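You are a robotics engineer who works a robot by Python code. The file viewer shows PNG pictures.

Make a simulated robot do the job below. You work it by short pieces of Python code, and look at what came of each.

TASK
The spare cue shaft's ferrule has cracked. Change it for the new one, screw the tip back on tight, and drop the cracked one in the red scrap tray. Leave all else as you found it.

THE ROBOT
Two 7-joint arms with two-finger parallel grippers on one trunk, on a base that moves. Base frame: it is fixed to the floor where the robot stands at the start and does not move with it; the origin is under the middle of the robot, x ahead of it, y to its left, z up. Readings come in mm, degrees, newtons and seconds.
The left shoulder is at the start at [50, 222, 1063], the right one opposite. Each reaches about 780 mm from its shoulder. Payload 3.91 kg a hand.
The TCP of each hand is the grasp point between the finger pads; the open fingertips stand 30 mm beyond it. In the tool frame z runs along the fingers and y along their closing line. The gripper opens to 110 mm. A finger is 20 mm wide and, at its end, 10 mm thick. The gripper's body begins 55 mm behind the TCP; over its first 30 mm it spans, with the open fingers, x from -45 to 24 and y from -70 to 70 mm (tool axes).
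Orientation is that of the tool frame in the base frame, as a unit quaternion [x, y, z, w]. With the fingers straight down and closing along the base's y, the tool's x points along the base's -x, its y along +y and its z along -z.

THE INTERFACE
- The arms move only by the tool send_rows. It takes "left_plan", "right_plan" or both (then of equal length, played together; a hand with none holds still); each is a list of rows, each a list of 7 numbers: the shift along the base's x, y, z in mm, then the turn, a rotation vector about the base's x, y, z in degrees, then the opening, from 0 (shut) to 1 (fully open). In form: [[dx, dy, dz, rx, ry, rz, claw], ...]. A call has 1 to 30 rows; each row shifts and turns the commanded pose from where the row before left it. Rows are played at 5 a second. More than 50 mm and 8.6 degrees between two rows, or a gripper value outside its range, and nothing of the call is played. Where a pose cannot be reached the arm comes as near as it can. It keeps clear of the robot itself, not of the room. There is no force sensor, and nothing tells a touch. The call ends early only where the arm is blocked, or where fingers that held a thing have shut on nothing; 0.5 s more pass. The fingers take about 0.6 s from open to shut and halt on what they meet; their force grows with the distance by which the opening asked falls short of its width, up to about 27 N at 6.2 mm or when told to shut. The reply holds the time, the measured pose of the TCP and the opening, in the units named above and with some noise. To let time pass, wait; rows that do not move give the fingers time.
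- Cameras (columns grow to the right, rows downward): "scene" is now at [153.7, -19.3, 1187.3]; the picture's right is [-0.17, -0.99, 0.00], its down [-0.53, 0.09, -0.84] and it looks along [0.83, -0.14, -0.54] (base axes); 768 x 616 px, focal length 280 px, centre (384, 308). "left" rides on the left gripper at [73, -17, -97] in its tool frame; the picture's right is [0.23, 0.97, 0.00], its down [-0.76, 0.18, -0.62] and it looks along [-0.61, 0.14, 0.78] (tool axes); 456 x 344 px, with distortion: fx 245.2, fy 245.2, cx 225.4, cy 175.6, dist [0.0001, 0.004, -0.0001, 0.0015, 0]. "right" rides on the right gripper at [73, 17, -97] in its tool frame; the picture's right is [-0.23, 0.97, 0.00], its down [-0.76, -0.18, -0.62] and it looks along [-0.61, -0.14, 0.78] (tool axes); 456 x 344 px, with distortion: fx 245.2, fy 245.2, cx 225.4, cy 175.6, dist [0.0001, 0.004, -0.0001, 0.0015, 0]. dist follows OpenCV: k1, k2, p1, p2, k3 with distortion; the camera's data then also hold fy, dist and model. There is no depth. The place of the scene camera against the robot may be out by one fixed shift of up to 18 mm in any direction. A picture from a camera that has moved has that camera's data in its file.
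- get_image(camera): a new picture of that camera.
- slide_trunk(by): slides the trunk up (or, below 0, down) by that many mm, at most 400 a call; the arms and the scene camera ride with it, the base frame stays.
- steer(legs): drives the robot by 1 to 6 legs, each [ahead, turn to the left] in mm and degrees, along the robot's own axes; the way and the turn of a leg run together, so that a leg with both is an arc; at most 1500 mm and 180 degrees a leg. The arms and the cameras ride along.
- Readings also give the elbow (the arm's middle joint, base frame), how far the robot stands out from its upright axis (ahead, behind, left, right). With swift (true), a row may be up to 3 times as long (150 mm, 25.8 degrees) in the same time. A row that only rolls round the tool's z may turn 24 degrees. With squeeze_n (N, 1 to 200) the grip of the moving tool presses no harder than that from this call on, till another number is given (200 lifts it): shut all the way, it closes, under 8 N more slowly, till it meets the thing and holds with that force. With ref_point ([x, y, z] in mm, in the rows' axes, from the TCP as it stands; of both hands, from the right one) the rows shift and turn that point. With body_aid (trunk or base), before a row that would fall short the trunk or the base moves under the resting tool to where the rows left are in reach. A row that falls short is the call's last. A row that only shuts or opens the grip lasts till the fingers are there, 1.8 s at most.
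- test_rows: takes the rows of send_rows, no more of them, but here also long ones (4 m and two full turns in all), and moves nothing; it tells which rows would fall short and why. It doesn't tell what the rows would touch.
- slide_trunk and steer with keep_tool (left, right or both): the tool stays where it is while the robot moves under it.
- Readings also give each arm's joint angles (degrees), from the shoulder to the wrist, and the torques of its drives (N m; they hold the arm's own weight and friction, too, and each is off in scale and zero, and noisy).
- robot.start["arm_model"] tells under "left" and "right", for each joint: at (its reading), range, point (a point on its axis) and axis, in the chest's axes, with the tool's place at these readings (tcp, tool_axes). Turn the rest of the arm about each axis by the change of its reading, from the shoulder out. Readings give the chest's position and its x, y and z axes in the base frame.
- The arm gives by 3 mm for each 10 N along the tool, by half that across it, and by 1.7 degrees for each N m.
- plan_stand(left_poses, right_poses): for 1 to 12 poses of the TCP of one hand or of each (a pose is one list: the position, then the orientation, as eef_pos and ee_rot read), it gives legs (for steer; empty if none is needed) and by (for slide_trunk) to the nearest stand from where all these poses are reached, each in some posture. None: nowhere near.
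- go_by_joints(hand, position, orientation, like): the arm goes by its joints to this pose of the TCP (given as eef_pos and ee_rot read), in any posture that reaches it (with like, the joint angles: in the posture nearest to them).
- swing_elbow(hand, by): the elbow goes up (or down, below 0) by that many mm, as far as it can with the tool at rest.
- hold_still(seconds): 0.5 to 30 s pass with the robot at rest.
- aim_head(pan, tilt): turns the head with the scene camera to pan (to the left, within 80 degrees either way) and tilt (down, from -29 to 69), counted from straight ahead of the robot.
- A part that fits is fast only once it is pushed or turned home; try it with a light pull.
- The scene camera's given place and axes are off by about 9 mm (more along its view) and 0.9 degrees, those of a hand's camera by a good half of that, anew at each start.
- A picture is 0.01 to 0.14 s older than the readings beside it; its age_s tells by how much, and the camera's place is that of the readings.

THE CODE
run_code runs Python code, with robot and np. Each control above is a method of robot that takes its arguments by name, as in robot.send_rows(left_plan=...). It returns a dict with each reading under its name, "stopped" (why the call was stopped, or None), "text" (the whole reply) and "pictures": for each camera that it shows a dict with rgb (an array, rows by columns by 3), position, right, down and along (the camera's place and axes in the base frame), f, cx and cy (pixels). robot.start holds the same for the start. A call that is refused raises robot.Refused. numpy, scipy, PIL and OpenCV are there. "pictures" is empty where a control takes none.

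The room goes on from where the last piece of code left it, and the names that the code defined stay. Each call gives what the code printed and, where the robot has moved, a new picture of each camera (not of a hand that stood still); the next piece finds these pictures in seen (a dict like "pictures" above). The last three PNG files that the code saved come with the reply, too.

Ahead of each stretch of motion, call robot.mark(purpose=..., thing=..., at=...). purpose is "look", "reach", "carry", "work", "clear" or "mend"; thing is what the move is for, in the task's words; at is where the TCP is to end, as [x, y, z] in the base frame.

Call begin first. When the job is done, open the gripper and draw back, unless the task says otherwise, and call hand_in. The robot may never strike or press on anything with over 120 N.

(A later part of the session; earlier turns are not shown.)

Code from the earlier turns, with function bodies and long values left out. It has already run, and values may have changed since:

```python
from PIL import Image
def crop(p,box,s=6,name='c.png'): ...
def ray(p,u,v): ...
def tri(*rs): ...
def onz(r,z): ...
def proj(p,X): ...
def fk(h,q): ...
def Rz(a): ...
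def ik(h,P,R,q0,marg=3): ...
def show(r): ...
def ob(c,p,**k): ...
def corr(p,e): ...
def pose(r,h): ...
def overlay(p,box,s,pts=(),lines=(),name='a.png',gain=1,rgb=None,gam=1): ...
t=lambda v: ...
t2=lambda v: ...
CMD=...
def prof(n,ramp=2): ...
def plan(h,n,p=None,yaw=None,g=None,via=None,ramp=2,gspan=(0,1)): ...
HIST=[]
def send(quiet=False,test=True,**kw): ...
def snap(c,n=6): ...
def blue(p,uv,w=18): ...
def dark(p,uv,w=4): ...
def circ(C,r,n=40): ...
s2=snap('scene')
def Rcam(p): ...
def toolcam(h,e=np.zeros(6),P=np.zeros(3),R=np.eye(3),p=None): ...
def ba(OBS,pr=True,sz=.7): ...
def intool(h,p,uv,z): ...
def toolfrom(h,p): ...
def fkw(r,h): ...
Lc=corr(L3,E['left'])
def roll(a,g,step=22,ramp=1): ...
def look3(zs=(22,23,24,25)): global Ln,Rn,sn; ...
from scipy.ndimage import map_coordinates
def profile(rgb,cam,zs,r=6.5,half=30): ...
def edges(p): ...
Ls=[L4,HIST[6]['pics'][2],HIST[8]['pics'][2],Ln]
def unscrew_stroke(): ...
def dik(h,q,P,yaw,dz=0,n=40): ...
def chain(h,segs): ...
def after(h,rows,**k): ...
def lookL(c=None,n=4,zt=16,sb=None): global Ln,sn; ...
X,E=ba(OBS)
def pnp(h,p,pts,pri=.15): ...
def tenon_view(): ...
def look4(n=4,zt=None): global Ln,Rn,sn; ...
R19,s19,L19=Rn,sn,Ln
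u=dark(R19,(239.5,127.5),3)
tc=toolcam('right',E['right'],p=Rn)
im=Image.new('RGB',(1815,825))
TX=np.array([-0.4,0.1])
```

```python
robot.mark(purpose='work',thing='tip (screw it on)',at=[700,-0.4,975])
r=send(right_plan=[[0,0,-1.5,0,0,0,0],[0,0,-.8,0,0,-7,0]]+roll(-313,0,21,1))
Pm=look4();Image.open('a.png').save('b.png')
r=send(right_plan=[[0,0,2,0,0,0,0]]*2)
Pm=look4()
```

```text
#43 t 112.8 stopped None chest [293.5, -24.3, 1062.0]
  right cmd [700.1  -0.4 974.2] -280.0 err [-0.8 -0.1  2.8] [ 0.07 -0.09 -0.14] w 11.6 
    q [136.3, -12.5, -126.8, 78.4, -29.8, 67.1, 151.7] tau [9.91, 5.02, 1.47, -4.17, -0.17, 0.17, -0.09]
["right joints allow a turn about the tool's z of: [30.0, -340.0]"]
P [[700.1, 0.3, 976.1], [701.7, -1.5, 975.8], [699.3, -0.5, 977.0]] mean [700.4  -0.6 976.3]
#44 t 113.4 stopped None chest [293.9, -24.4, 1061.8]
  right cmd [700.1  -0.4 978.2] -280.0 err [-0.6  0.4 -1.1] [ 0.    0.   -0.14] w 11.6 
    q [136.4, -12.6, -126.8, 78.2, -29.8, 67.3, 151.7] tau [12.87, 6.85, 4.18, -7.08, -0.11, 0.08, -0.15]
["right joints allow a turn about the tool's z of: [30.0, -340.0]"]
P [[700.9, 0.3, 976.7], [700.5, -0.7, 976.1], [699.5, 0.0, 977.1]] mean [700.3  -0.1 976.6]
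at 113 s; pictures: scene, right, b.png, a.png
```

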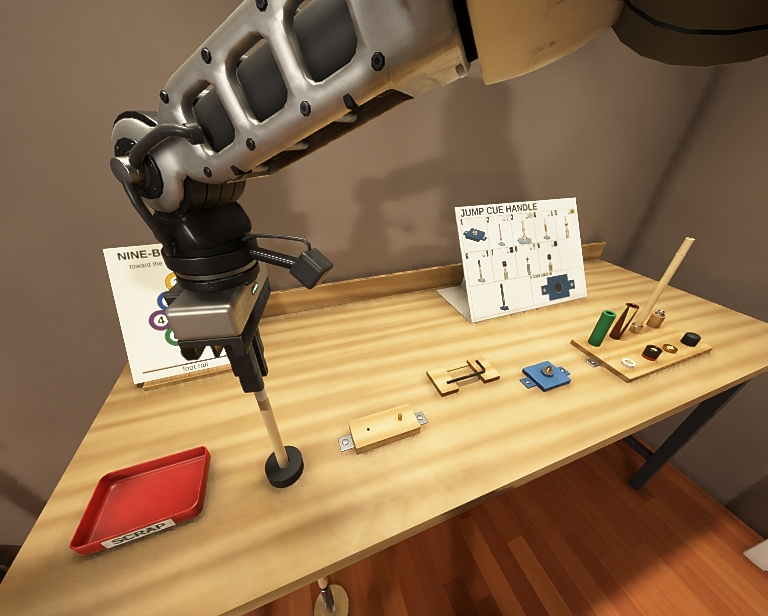

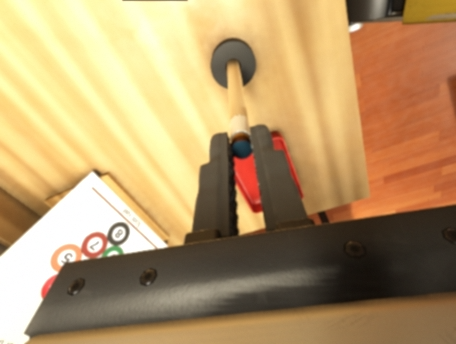

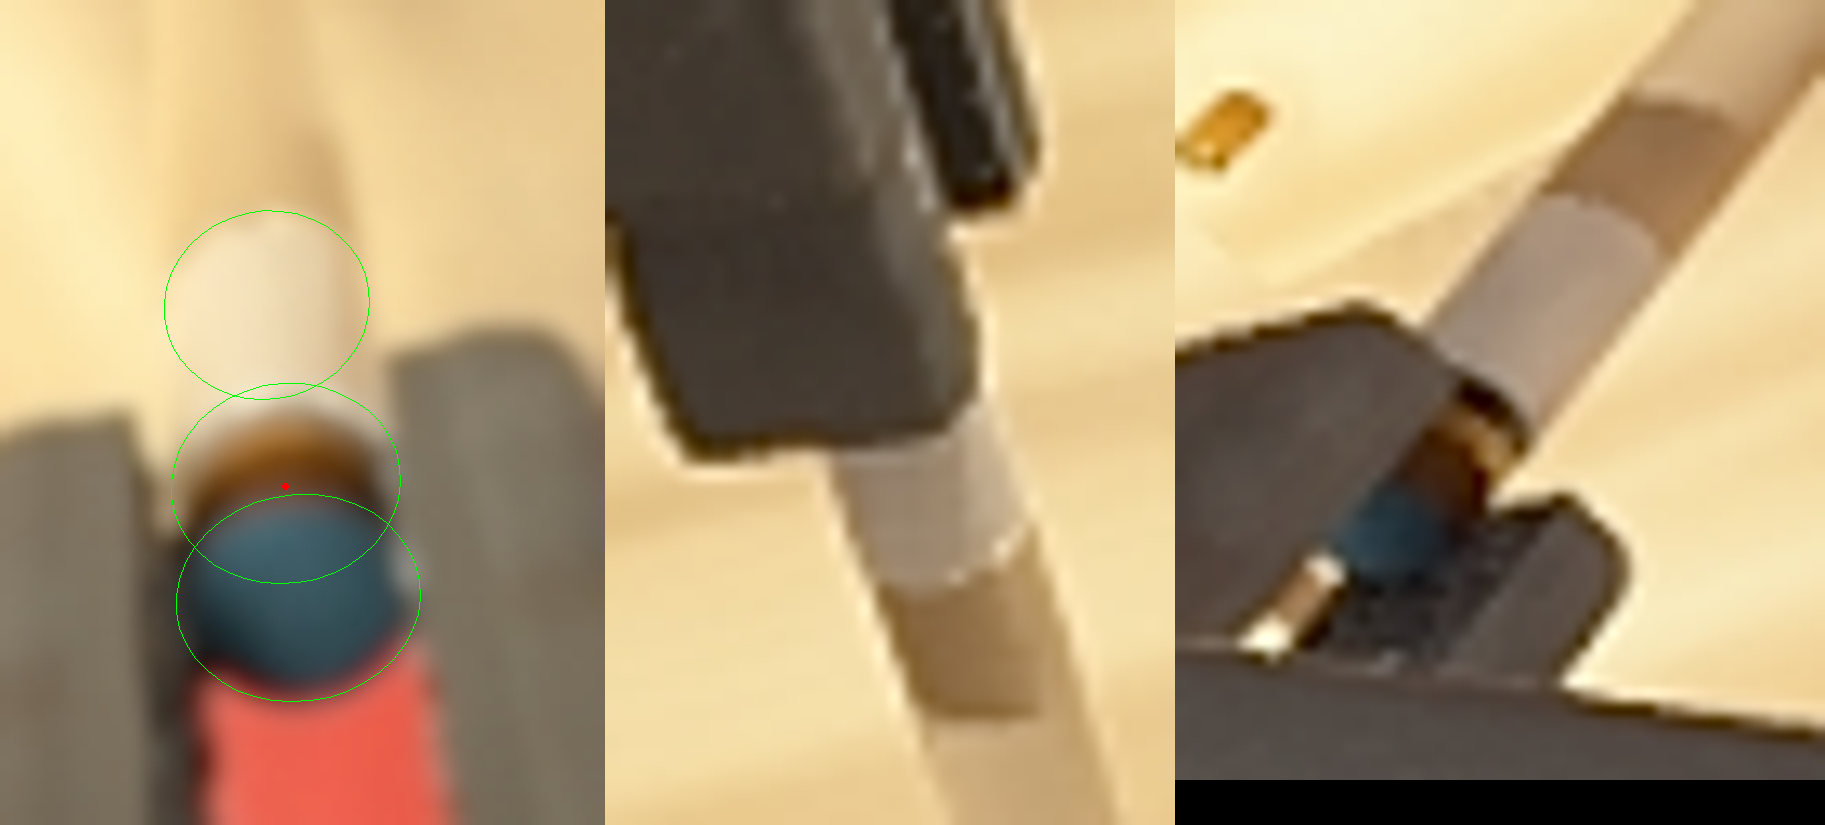

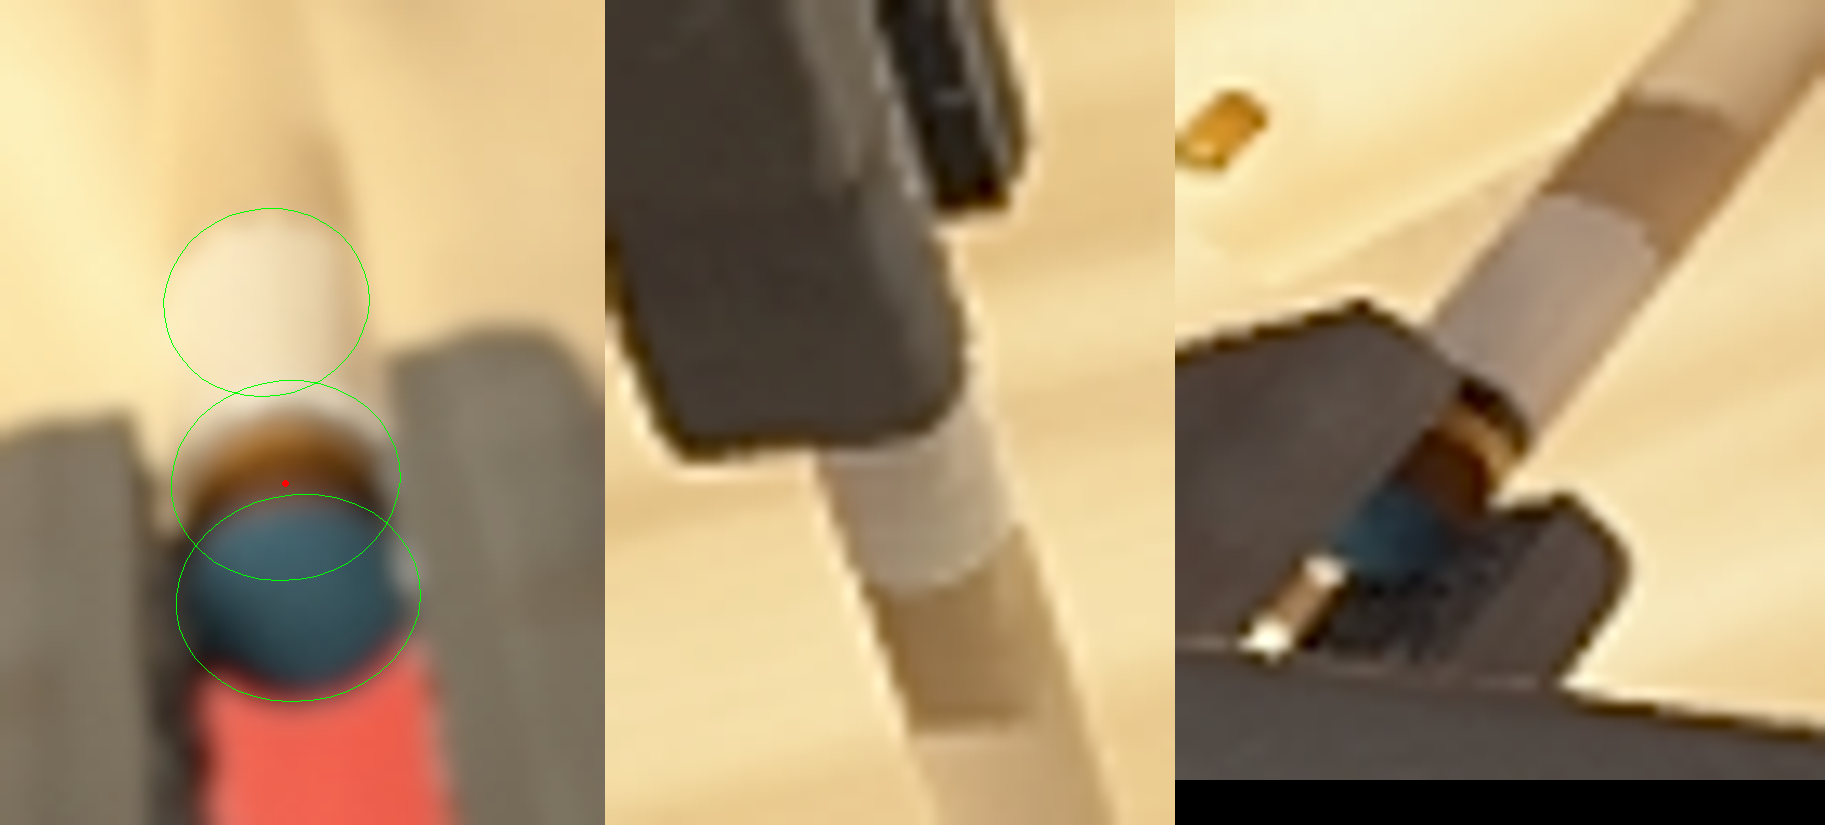

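```python
Lw=corr(L19,E['left']);uh=dark(L19,(28+(1447-1175)/13,168+411/13),3)
def axis_from(cam,uv,z=940.8): return onz(ray(cam,*uv),z)
def height(p,cam,A,half=20):
    a0=np.arctan2(*(cam['position']-A)[1::-1]);zs=np.arange(943,958,.05);out=[]
    for z in zs:
        uvs=np.array([proj(cam,[A[0]+6.4*np.cos(a),A[1]+6.4*np.sin(a),z]) for a in a0+np.radians(np.linspace(-half,half,9))])-.5
        out.append([map_coordinates(p['rgb'][...,c].astype(float),[uvs[:,1],uvs[:,0]],order=1).mean() for c in range(3)])
    out=np.array(out);b=out[:,2]-out[:,0];return zs[np.nonzero((b[:-1]<-5)&(b[1:]>=-5))[0]].round(2)
Aw=axis_from(Lw,uh);A0=axis_from(Lc,(8.1,170.1))
print('as found',[height(p,Lc,A0) for p in Ls+[HIST[12]['pics'][2],HIST[14]['pics'][2]]],'now',height(Ln,Lw,Aw))
def screw_stroke(zg,ang=320):
    dz=zg-CMD['right']['p'][2]
    pre=[[0,0,dz,0,0,0,0]] if abs(dz)>1.2 else []
    r=send(right_plan=pre+[[0,0,0,0,0,0,.21],[0,0,0 if pre else dz,0,0,6,.21]]+roll(314,.21,23,1))
    r=send(right_plan=[[0,0,0,0,0,0,0],[0,0,-.7,0,0,-7,0]]+roll(-(ang-7),0,23,1))
    look4();print('height',height(Ln,Lw,Aw))
robot.mark(purpose='work',thing='tip (screw it on)',at=[700,-0.4,974.8])
screw_stroke(976.2);Image.open('a.png').save('b.png')
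screw_stroke(975.5)
```

```text
as found [array([949.9]), array([950.5]), array([951.3]), array([951.95]), array([952.55]), array([953.15])] now [953.55]
#45 t 117.7 stopped None chest [293.7, -24.4, 1062.3]
  right cmd [700.1  -0.4 976.2] 40.0 err [ 1.1 -0.6  1.2] [-0.15  0.07  0.35] w 23.2 
    q [105.2, -2.8, -88.0, 77.9, -75.4, 94.5, -148.6] tau [12.1, 2.29, 5.66, -1.36, -0.11, 0.08, -0.09]
["right joints allow a turn about the tool's z of: [350.0, -20.0]"]
#46 t 121.7 stopped None chest [292.9, -24.1, 1061.8]
  right cmd [700.1  -0.4 975.5] -280.0 err [-0.3 -0.3  0.8] [ 0.1   0.24 -0.07] w 11.7 
    q [135.3, -12.0, -125.9, 78.2, -31.2, 67.8, 152.4] tau [9.98, 5.14, 1.25, -4.02, -0.27, 0.18, -0.09]
["right joints allow a turn about the tool's z of: [30.0, -340.0]"]
P [[699.7, -0.0, 974.9], [701.3, -0.2, 976.1], [699.8, -0.7, 976.3]] mean [700.3  -0.3 975.8]
height [953.2]
#47 t 125.8 stopped None chest [293.2, -24.3, 1062.3]
  right cmd [700.1  -0.4 975.5] 40.0 err [0.1 0.9 0.7] [0.   0.   0.35] w 23.3 
    q [104.5, -2.8, -87.6, 78.2, -76.1, 94.5, -148.1] tau [12.41, 1.31, 5.82, -1.42, 0.05, 0.17, -0.1]
["right joints allow a turn about the tool's z of: [350.0, -20.0]"]
#48 t 129.8 stopped None chest [293.1, -24.2, 1061.4]
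  right cmd [700.1  -0.4 974.8] -280.0 err [0.3 0.5 0.1] [ 0.09  0.07 -0.23] w 11.3 
    q [134.6, -11.6, -124.9, 78.3, -32.6, 68.1, 153.5] tau [11.14, 5.67, 2.44, -4.18, -0.1, 0.08, -0.1]
["right joints allow a turn about the tool's z of: [30.0, -340.0]"]
P [[699.3, 0.9, 973.8], [701.2, 0.8, 974.8], [700.4, 0.1, 974.9]] mean [700.3   0.6 974.5]
height [952.25]
at 130 s; pictures: scene, b.png, a.png
```

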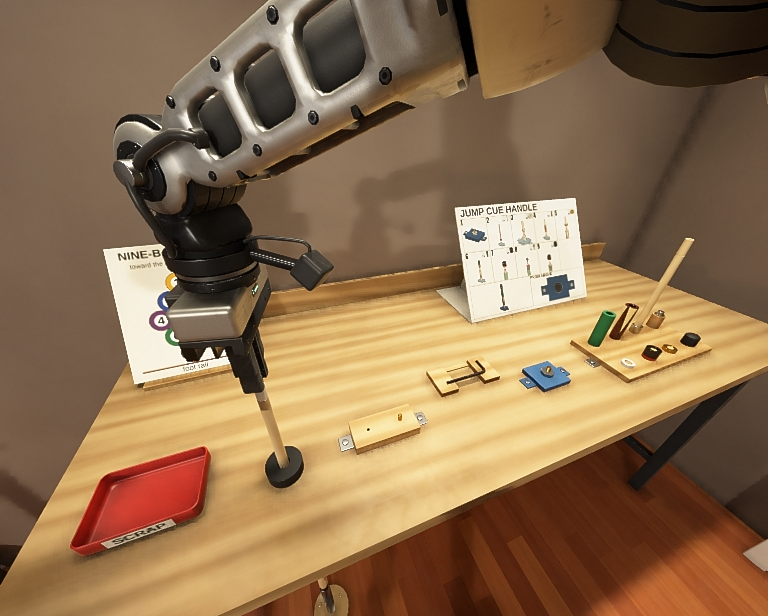

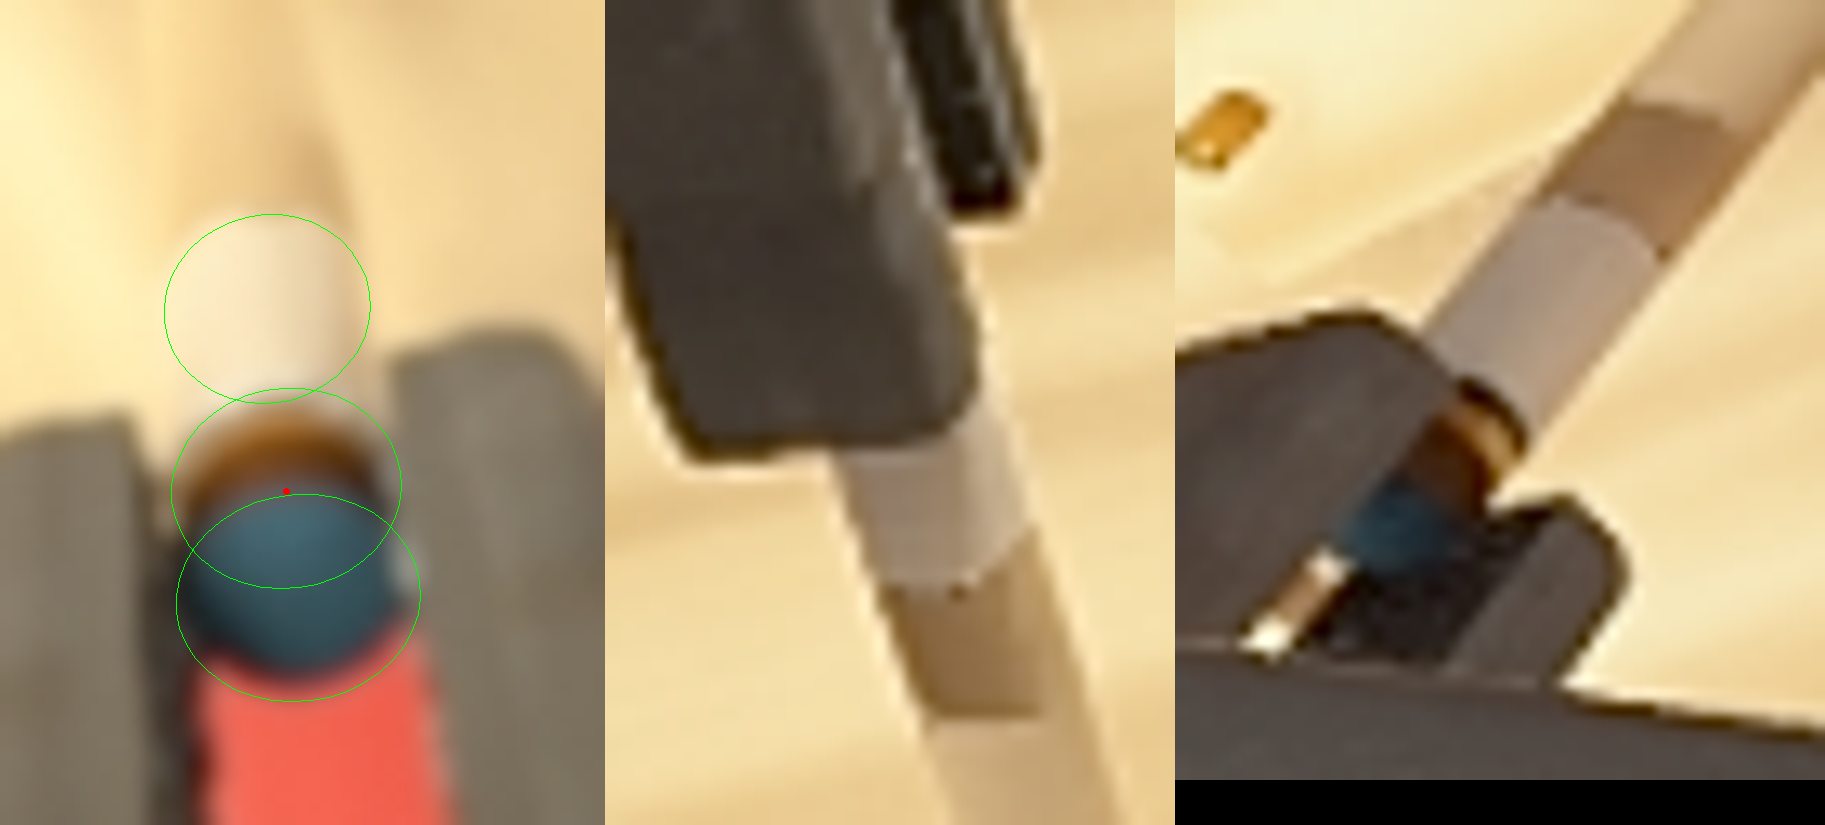

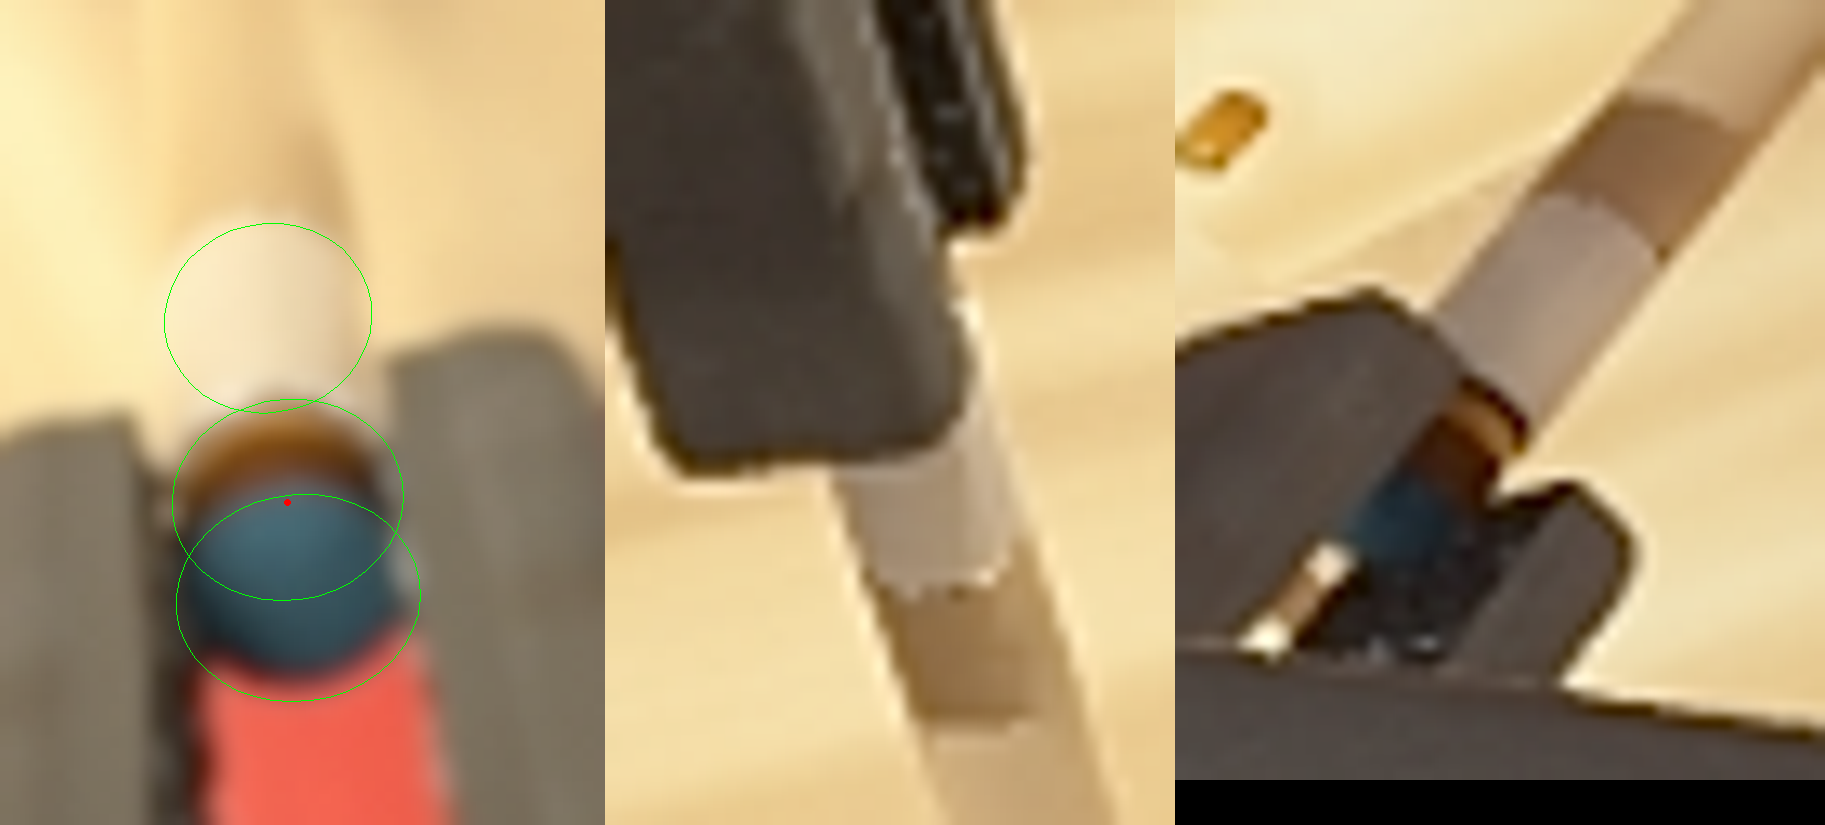

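```python
robot.mark(purpose='work',thing='tip (screw it on)',at=[700,-0.4,973.2])
screw_stroke(974.6);Image.open('a.png').save('b.png')
screw_stroke(973.9)
```

```text
#49 t 134.0 stopped None chest [293.4, -25.5, 1062.3]
  right cmd [700.1  -0.4 974.6] 40.0 err [-0.2 -0.3 -1.3] [0.22 0.08 0.5 ] w 23.2 
    q [104.3, -2.4, -87.4, 78.7, -76.2, 94.4, -148.1] tau [11.98, 2.22, 5.69, -1.03, -0.08, 0.09, -0.14]
["right joints allow a turn about the tool's z of: [350.0, -20.0]"]
#50 t 138.5 stopped None chest [293.7, -24.3, 1063.6]
  right cmd [700.1  -0.4 973.9] -280.0 err [ 1.  -0.3 -1.1] [0.01 0.16 0.18] w 11.3 
    q [133.4, -10.8, -123.7, 78.6, -34.8, 68.4, 154.4] tau [13.25, 6.66, 4.29, -5.56, -0.22, 0.04, -0.13]
["right joints allow a turn about the tool's z of: [30.0, -340.0]"]
P [[700.3, -0.2, 973.8], [701.4, 0.7, 974.2], [701.1, -0.7, 972.8]] mean [700.9  -0.1 973.6]
height [950.9]
#51 t 143.2 stopped None chest [293.6, -24.3, 1063.4]
  right cmd [700.1  -0.4 973.9] 40.0 err [-0.7 -0.7  0.1] [ 0.25 -0.03 -0.12] w 23.4 
    q [103.7, -2.4, -86.9, 78.9, -77.0, 94.8, -147.3] tau [11.8, 2.04, 5.55, -0.84, -0.15, 0.02, -0.1]
["right joints allow a turn about the tool's z of: [350.0, -20.0]"]
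#52 t 147.3 stopped None chest [293.3, -24.5, 1061.0]
  right cmd [700.1  -0.4 973.2] -280.0 err [-0.2 -0.5 -1. ] [ 0.16 -0.01  0.02] w 11.4 
    q [133.2, -10.4, -123.2, 78.8, -35.5, 68.6, 154.9] tau [11.07, 4.71, 3.24, -4.24, 0.07, 0.0, -0.13]
["right joints allow a turn about the tool's z of: [30.0, -340.0]"]
P [[699.8, -1.0, 972.1], [700.8, 0.3, 973.7], [699.9, -0.9, 972.2]] mean [700.2  -0.5 972.7]
height [949.75]
at 147 s; pictures: scene, b.png, a.png
```

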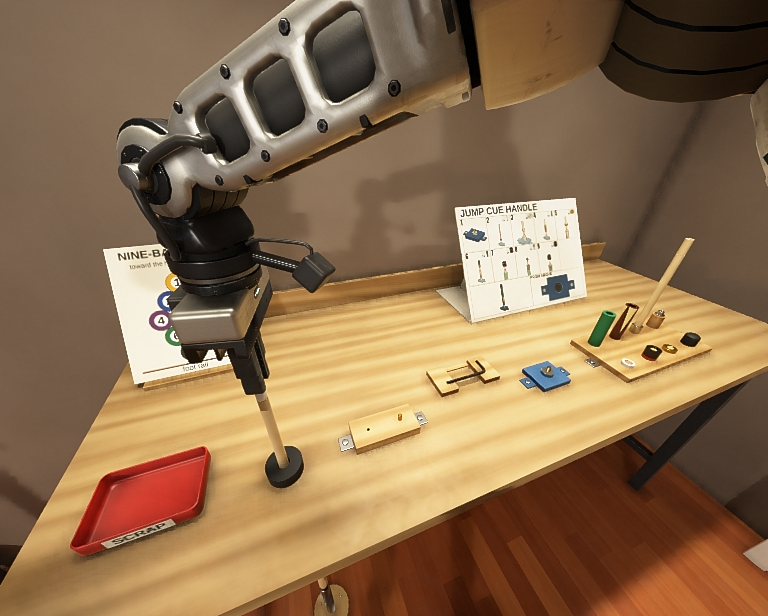

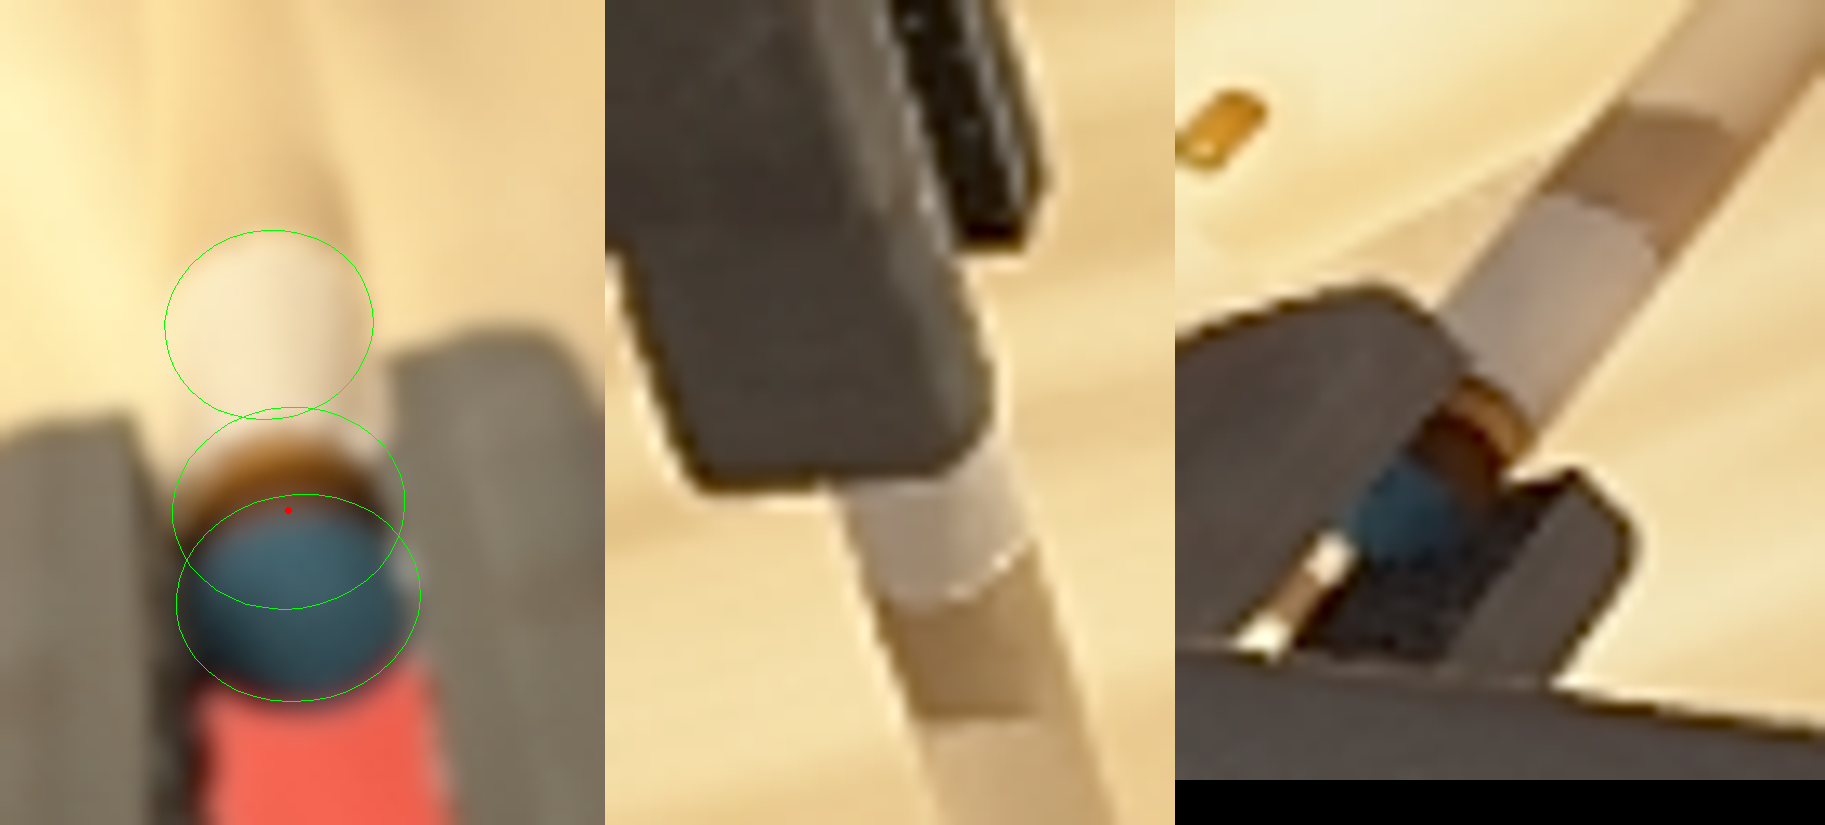

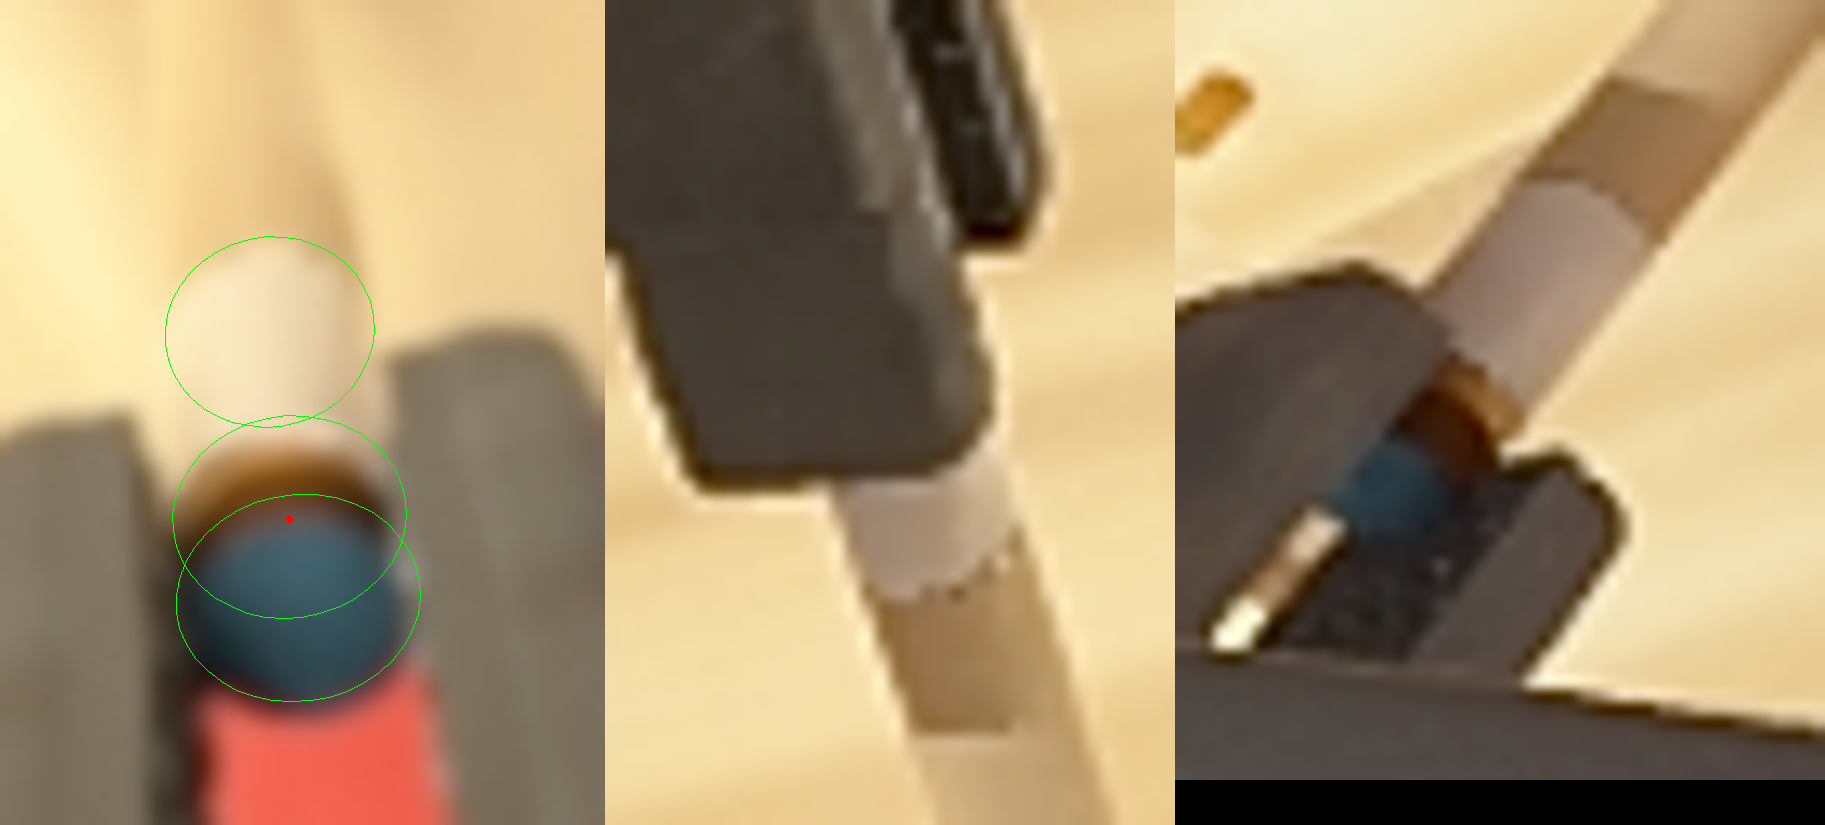

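```python
robot.mark(purpose='work',thing='tip (screw it tight)',at=[700,-0.4,973.5])
r=send(right_plan=[[0,0,0,0,0,0,.21],[0,0,.9,0,0,6,.21]]+roll(314,.21,23,1))
r=send(right_plan=[[0,0,0,0,0,0,0],[0,0,-.4,0,0,-7,0]]+roll(-113,0,18,1))
for i in range(3):
    if abs(r['right_joint torques'][6]+.11)>.13: break
    r=send(right_plan=roll(-60,0,14,1))
look4()
```

```text
#53 t 151.4 stopped None chest [293.3, -24.5, 1061.5]
  right cmd [700.1  -0.4 974.1] 40.0 err [0.  0.4 1.3] [-0.04  0.11  0.5 ] w 23.6 
    q [103.3, -2.6, -86.2, 78.4, -77.5, 95.6, -148.1] tau [12.04, 1.97, 5.87, -0.72, -0.15, 0.18, -0.18]
["right joints allow a turn about the tool's z of: [350.0, -20.0]"]
#54 t 154.1 stopped None chest [293.3, -24.5, 1061.1]
  right cmd [700.1  -0.4 973.7] -80.0 err [-0.3  0.7  0.6] [ 0.09 -0.07 -0.02] w 11.7 
    q [111.1, -2.8, -95.6, 78.4, -68.1, 87.9, -29.9] tau [12.55, 2.46, 5.31, -2.04, -0.28, -0.03, -0.17]
["right joints allow a turn about the tool's z of: [230.0, -140.0]"]
#55 t 155.6 stopped None chest [293.4, -24.5, 1061.2]
  right cmd [700.1  -0.4 973.7] -140.0 err [-1.5  0.8  0.7] [-0.14 -0.29  0.24] w 11.7 
    q [116.8, -3.7, -102.4, 78.7, -61.1, 82.7, 27.8] tau [11.1, 2.21, 4.36, -1.65, 0.26, 0.23, -0.1]
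["right joints allow a turn about the tool's z of: [170.0, -200.0]"]
#56 t 157.1 stopped None chest [293.5, -24.5, 1061.2]
  right cmd [700.1  -0.4 973.7] -200.0 err [-1.2  0.6  0.6] [ 0.11 -0.02  0.19] w 11.7 
    q [122.3, -5.3, -109.3, 78.5, -53.1, 77.7, 84.2] tau [11.09, 3.01, 4.73, -3.1, 0.13, 0.16, 0.0]
["right joints allow a turn about the tool's z of: [110.0, -260.0]"]
#57 t 158.6 stopped None chest [293.9, -24.6, 1063.4]
  right cmd [700.1  -0.4 973.7] -260.0 err [0.8 0.4 3.2] [-0.15 -0.18  0.14] w 12.1 
    q [129.9, -8.6, -118.9, 78.6, -41.5, 71.2, 138.2] tau [11.49, 4.49, 3.18, -3.95, 0.0, 0.05, 0.09]
["right joints allow a turn about the tool's z of: [50.0, -320.0]"]
P [[700.9, -0.6, 975.0], [699.9, -0.6, 975.2], [700.9, 0.0, 976.9]] mean [700.6  -0.4 975.7]
at 159 s; pictures: scene, right, a.png
```

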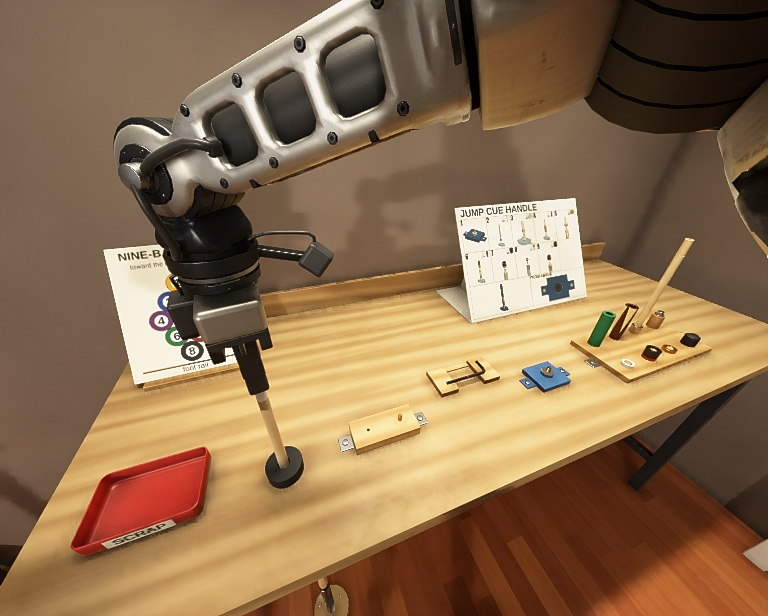

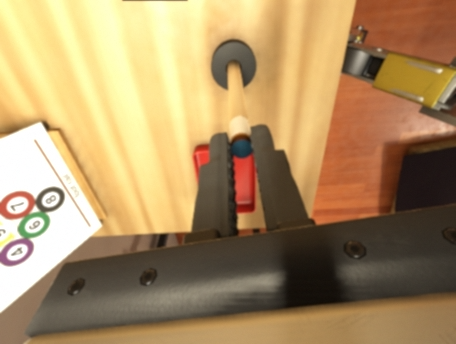

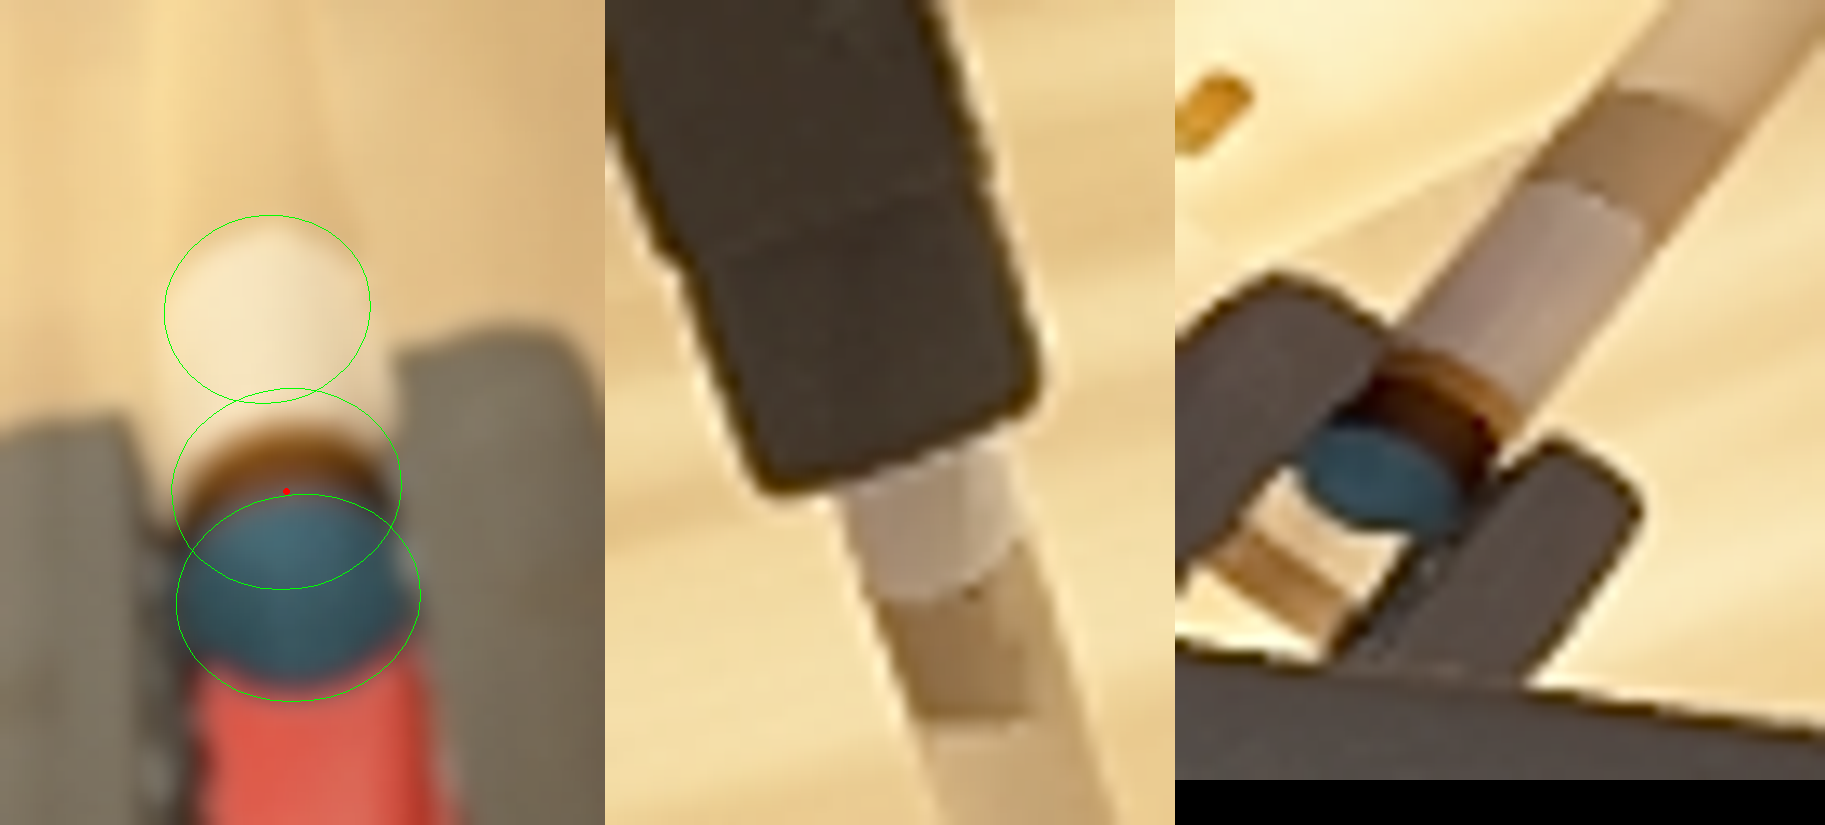

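```python
r=send(right_plan=roll(-18,0,8,1))
r=send(right_plan=roll(-18,0,8,1))
look4()
```

```text
#58 t 159.9 stopped None chest [293.8, -24.6, 1063.4]
  right cmd [700.1  -0.4 973.7] -278.0 err [0.5 0.5 3. ] [ 0.16 -0.01  0.13] w 12.2 
    q [132.1, -9.9, -121.8, 78.6, -37.5, 69.5, 154.1] tau [10.19, 4.24, 2.39, -3.58, -0.02, 0.01, 0.09]
["right joints allow a turn about the tool's z of: [30.0, -340.0]"]
#59 t 161.0 stopped None chest [294.0, -24.6, 1063.4]
  right cmd [700.1  -0.4 973.7] -296.0 err [0.3 0.6 2.9] [0.   0.   0.01] w 12.1 
    q [134.6, -11.5, -124.8, 78.8, -33.2, 67.7, 169.7] tau [10.73, 4.55, 2.6, -3.96, 0.04, 0.08, 0.04]
["right joints allow a turn about the tool's z of: [10.0, -360.0]"]
P [[699.9, 0.1, 974.4], [701.0, -0.8, 973.9], [700.4, 0.2, 976.6]] mean [700.4  -0.2 975. ]
at 161 s; pictures: scene, right, a.png
```

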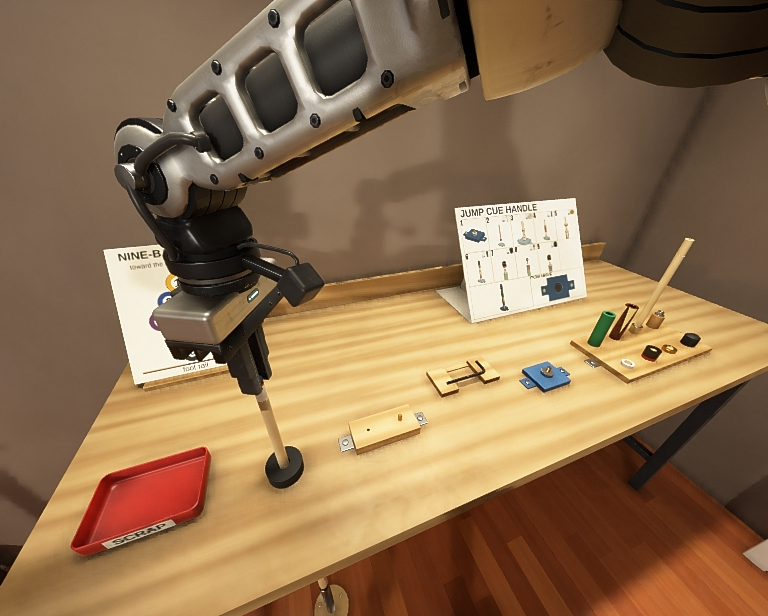

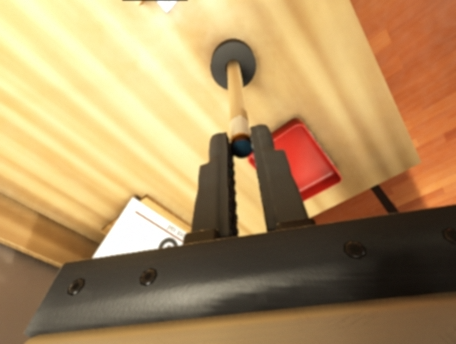

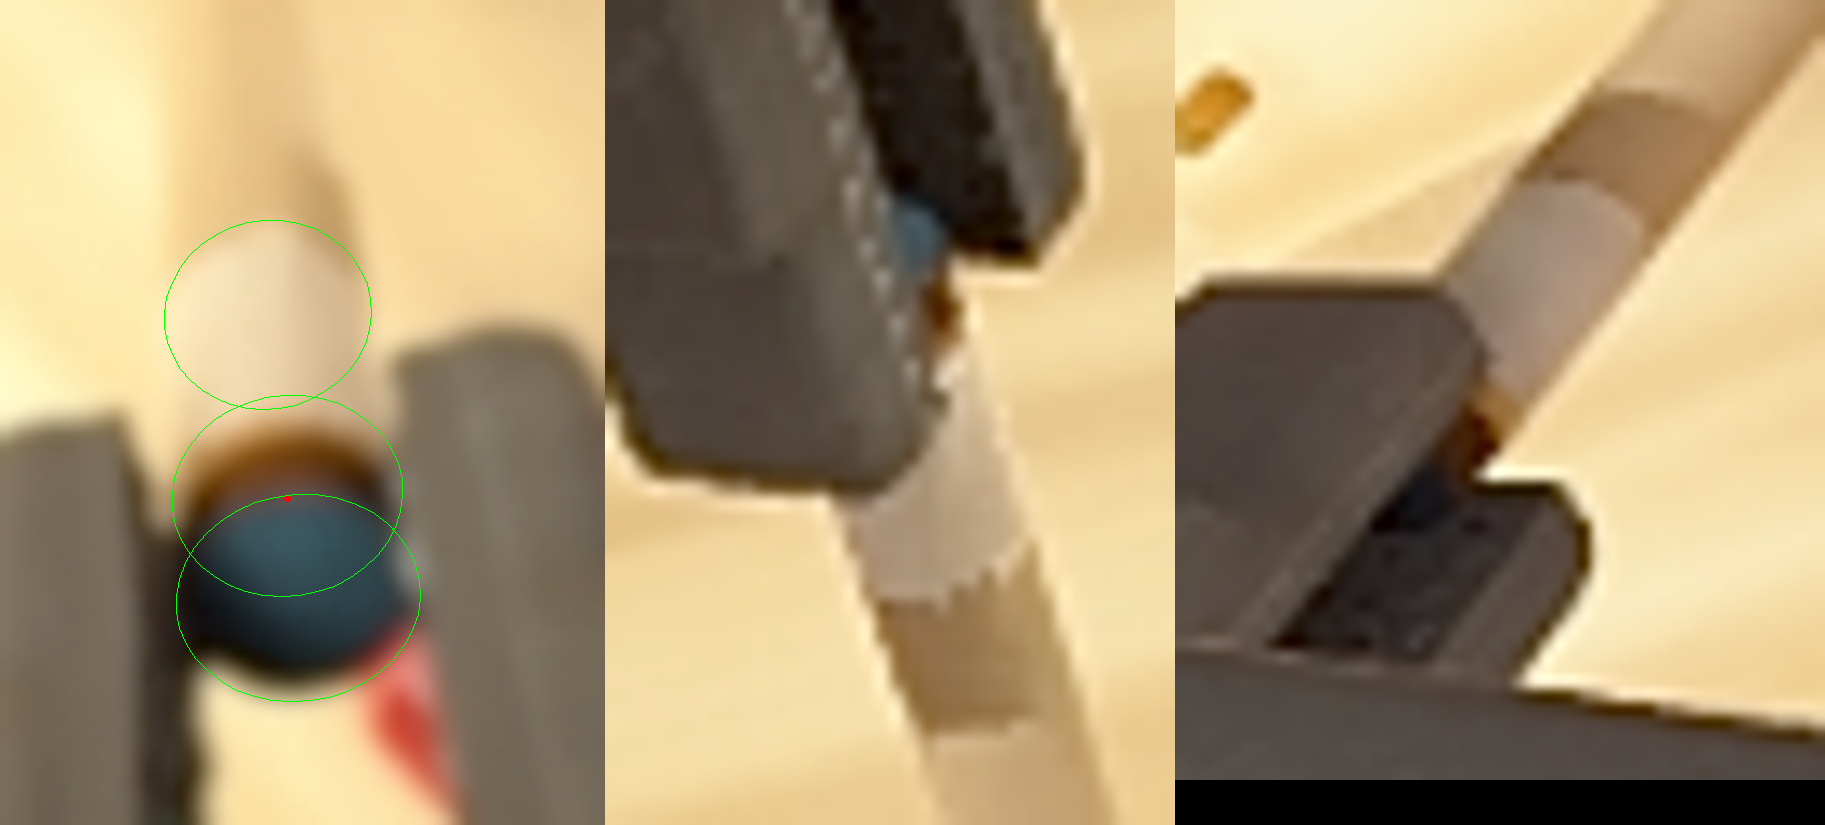

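```python
cor=np.array([onz(ray(Lw,*u),780) for u in ((149,86),(226,39),(255,100),(183,135))]);C=cor.mean(0);print(cor,C)
sC=corr(s19,E['scene']);print([onz(ray(sC,*u),780) for u in ((70,551),(104,475),(211,446),(203,509))])
robot.mark(purpose='clear',thing='tip',at=[640,-170,1060])
rp=[[0,0,0,0,0,0,.3],[0,0,6,0,0,0,.4],[0,0,12,0,0,0,.5]]
rp=after('right',rp,n=8,p=[640,-170,1060],yaw=-275,g=1.,via=[[700,-5,1050]],ramp=1)
t_=robot.test_rows(right_plan=rp)['text'];print(t_);assert t_.startswith('every')
r=send(right_plan=rp)
Lf=snap('left',8);sf=snap('scene',8)
im=Image.new('RGB',(1950,880))
im.paste(overlay(Lw,(28,168,78,228),13,name=None,gam=.7,rgb=Lf['rgb']),(0,0))
im.paste(overlay(sC,(244,368,276,412),20,name=None,gam=.7,rgb=sf['rgb']),(650,0))
im.paste(overlay(sC,(244,368,276,412),20,name=None,gam=.7,rgb=s2['rgb']),(1300,0));im.save('b.png')
sh=np.array(dark(Lf,(54,164),4))-dark(L19,(55,166),4);print('shift',sh,'height',height(Lf,Lw,axis_from(Lw,np.array(uh)+sh)))
print(np.array(blue(sf,(256,379)))-dark(sf,(368,429)),np.array(blue(s2,(256,379)))-dark(s2,(368,429)))
robot.mark(purpose='carry',thing='cracked ferrule (to the red scrap tray)',at=[float(C[0]),float(C[1]),805])
lp=plan('left',10,[C[0],C[1],805],-30,via=[[C[0],C[1],920]],ramp=2)
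t_=robot.test_rows(left_plan=lp)['text'];print(t_);assert t_.startswith('every')
r=send(left_plan=lp)
```

```text
[[671.6 106.9 780. ]
 [665.4 232.  780. ]
 [756.5 236.8 780. ]
 [760.4 109.5 780. ]] [713.475 171.3   780.   ]
[array([670.7, 234.1, 780. ]), array([760. , 237.6, 780. ]), array([760.8, 104.1, 780. ]), array([670.2,  98.9, 780. ])]
every row is in reach
#60 t 163.9 stopped None chest [294.3, -25.1, 1062.6]
  right cmd [ 640. -170. 1060.] -275.0 err [-3.6  1.   1.5] [ 0.32 -0.18 -0.11] w 110.0 
    q [148.8, 23.2, -123.8, 104.8, -39.2, 77.6, 144.5] tau [8.87, 0.2, 3.52, -4.69, 0.0, 0.18, -0.02]
["right joints allow a turn about the tool's z of: [50.0, -340.0]"]
shift [-1.39154215 -1.52687331] height [949.7]
[-111.92263192  -50.1973431 ] [-111.83423693  -49.98705735]
every row is in reach
#61 t 166.3 stopped None chest [294.3, -25.1, 1062.5]
  left cmd [713.5 171.3 805. ] -30.0 err [-0.6  1.   0. ] [ 0.03  0.11 -0.13] w 11.7 
    q [88.1, 63.9, -101.4, 117.2, -96.8, 78.8, -146.5] tau [8.68, 0.55, 7.33, 0.39, 0.05, -0.06, 0.0]
["left joints allow a turn about the tool's z of: [20.0, -320.0]"]
at 166 s; pictures: scene, right, left, b.png
```

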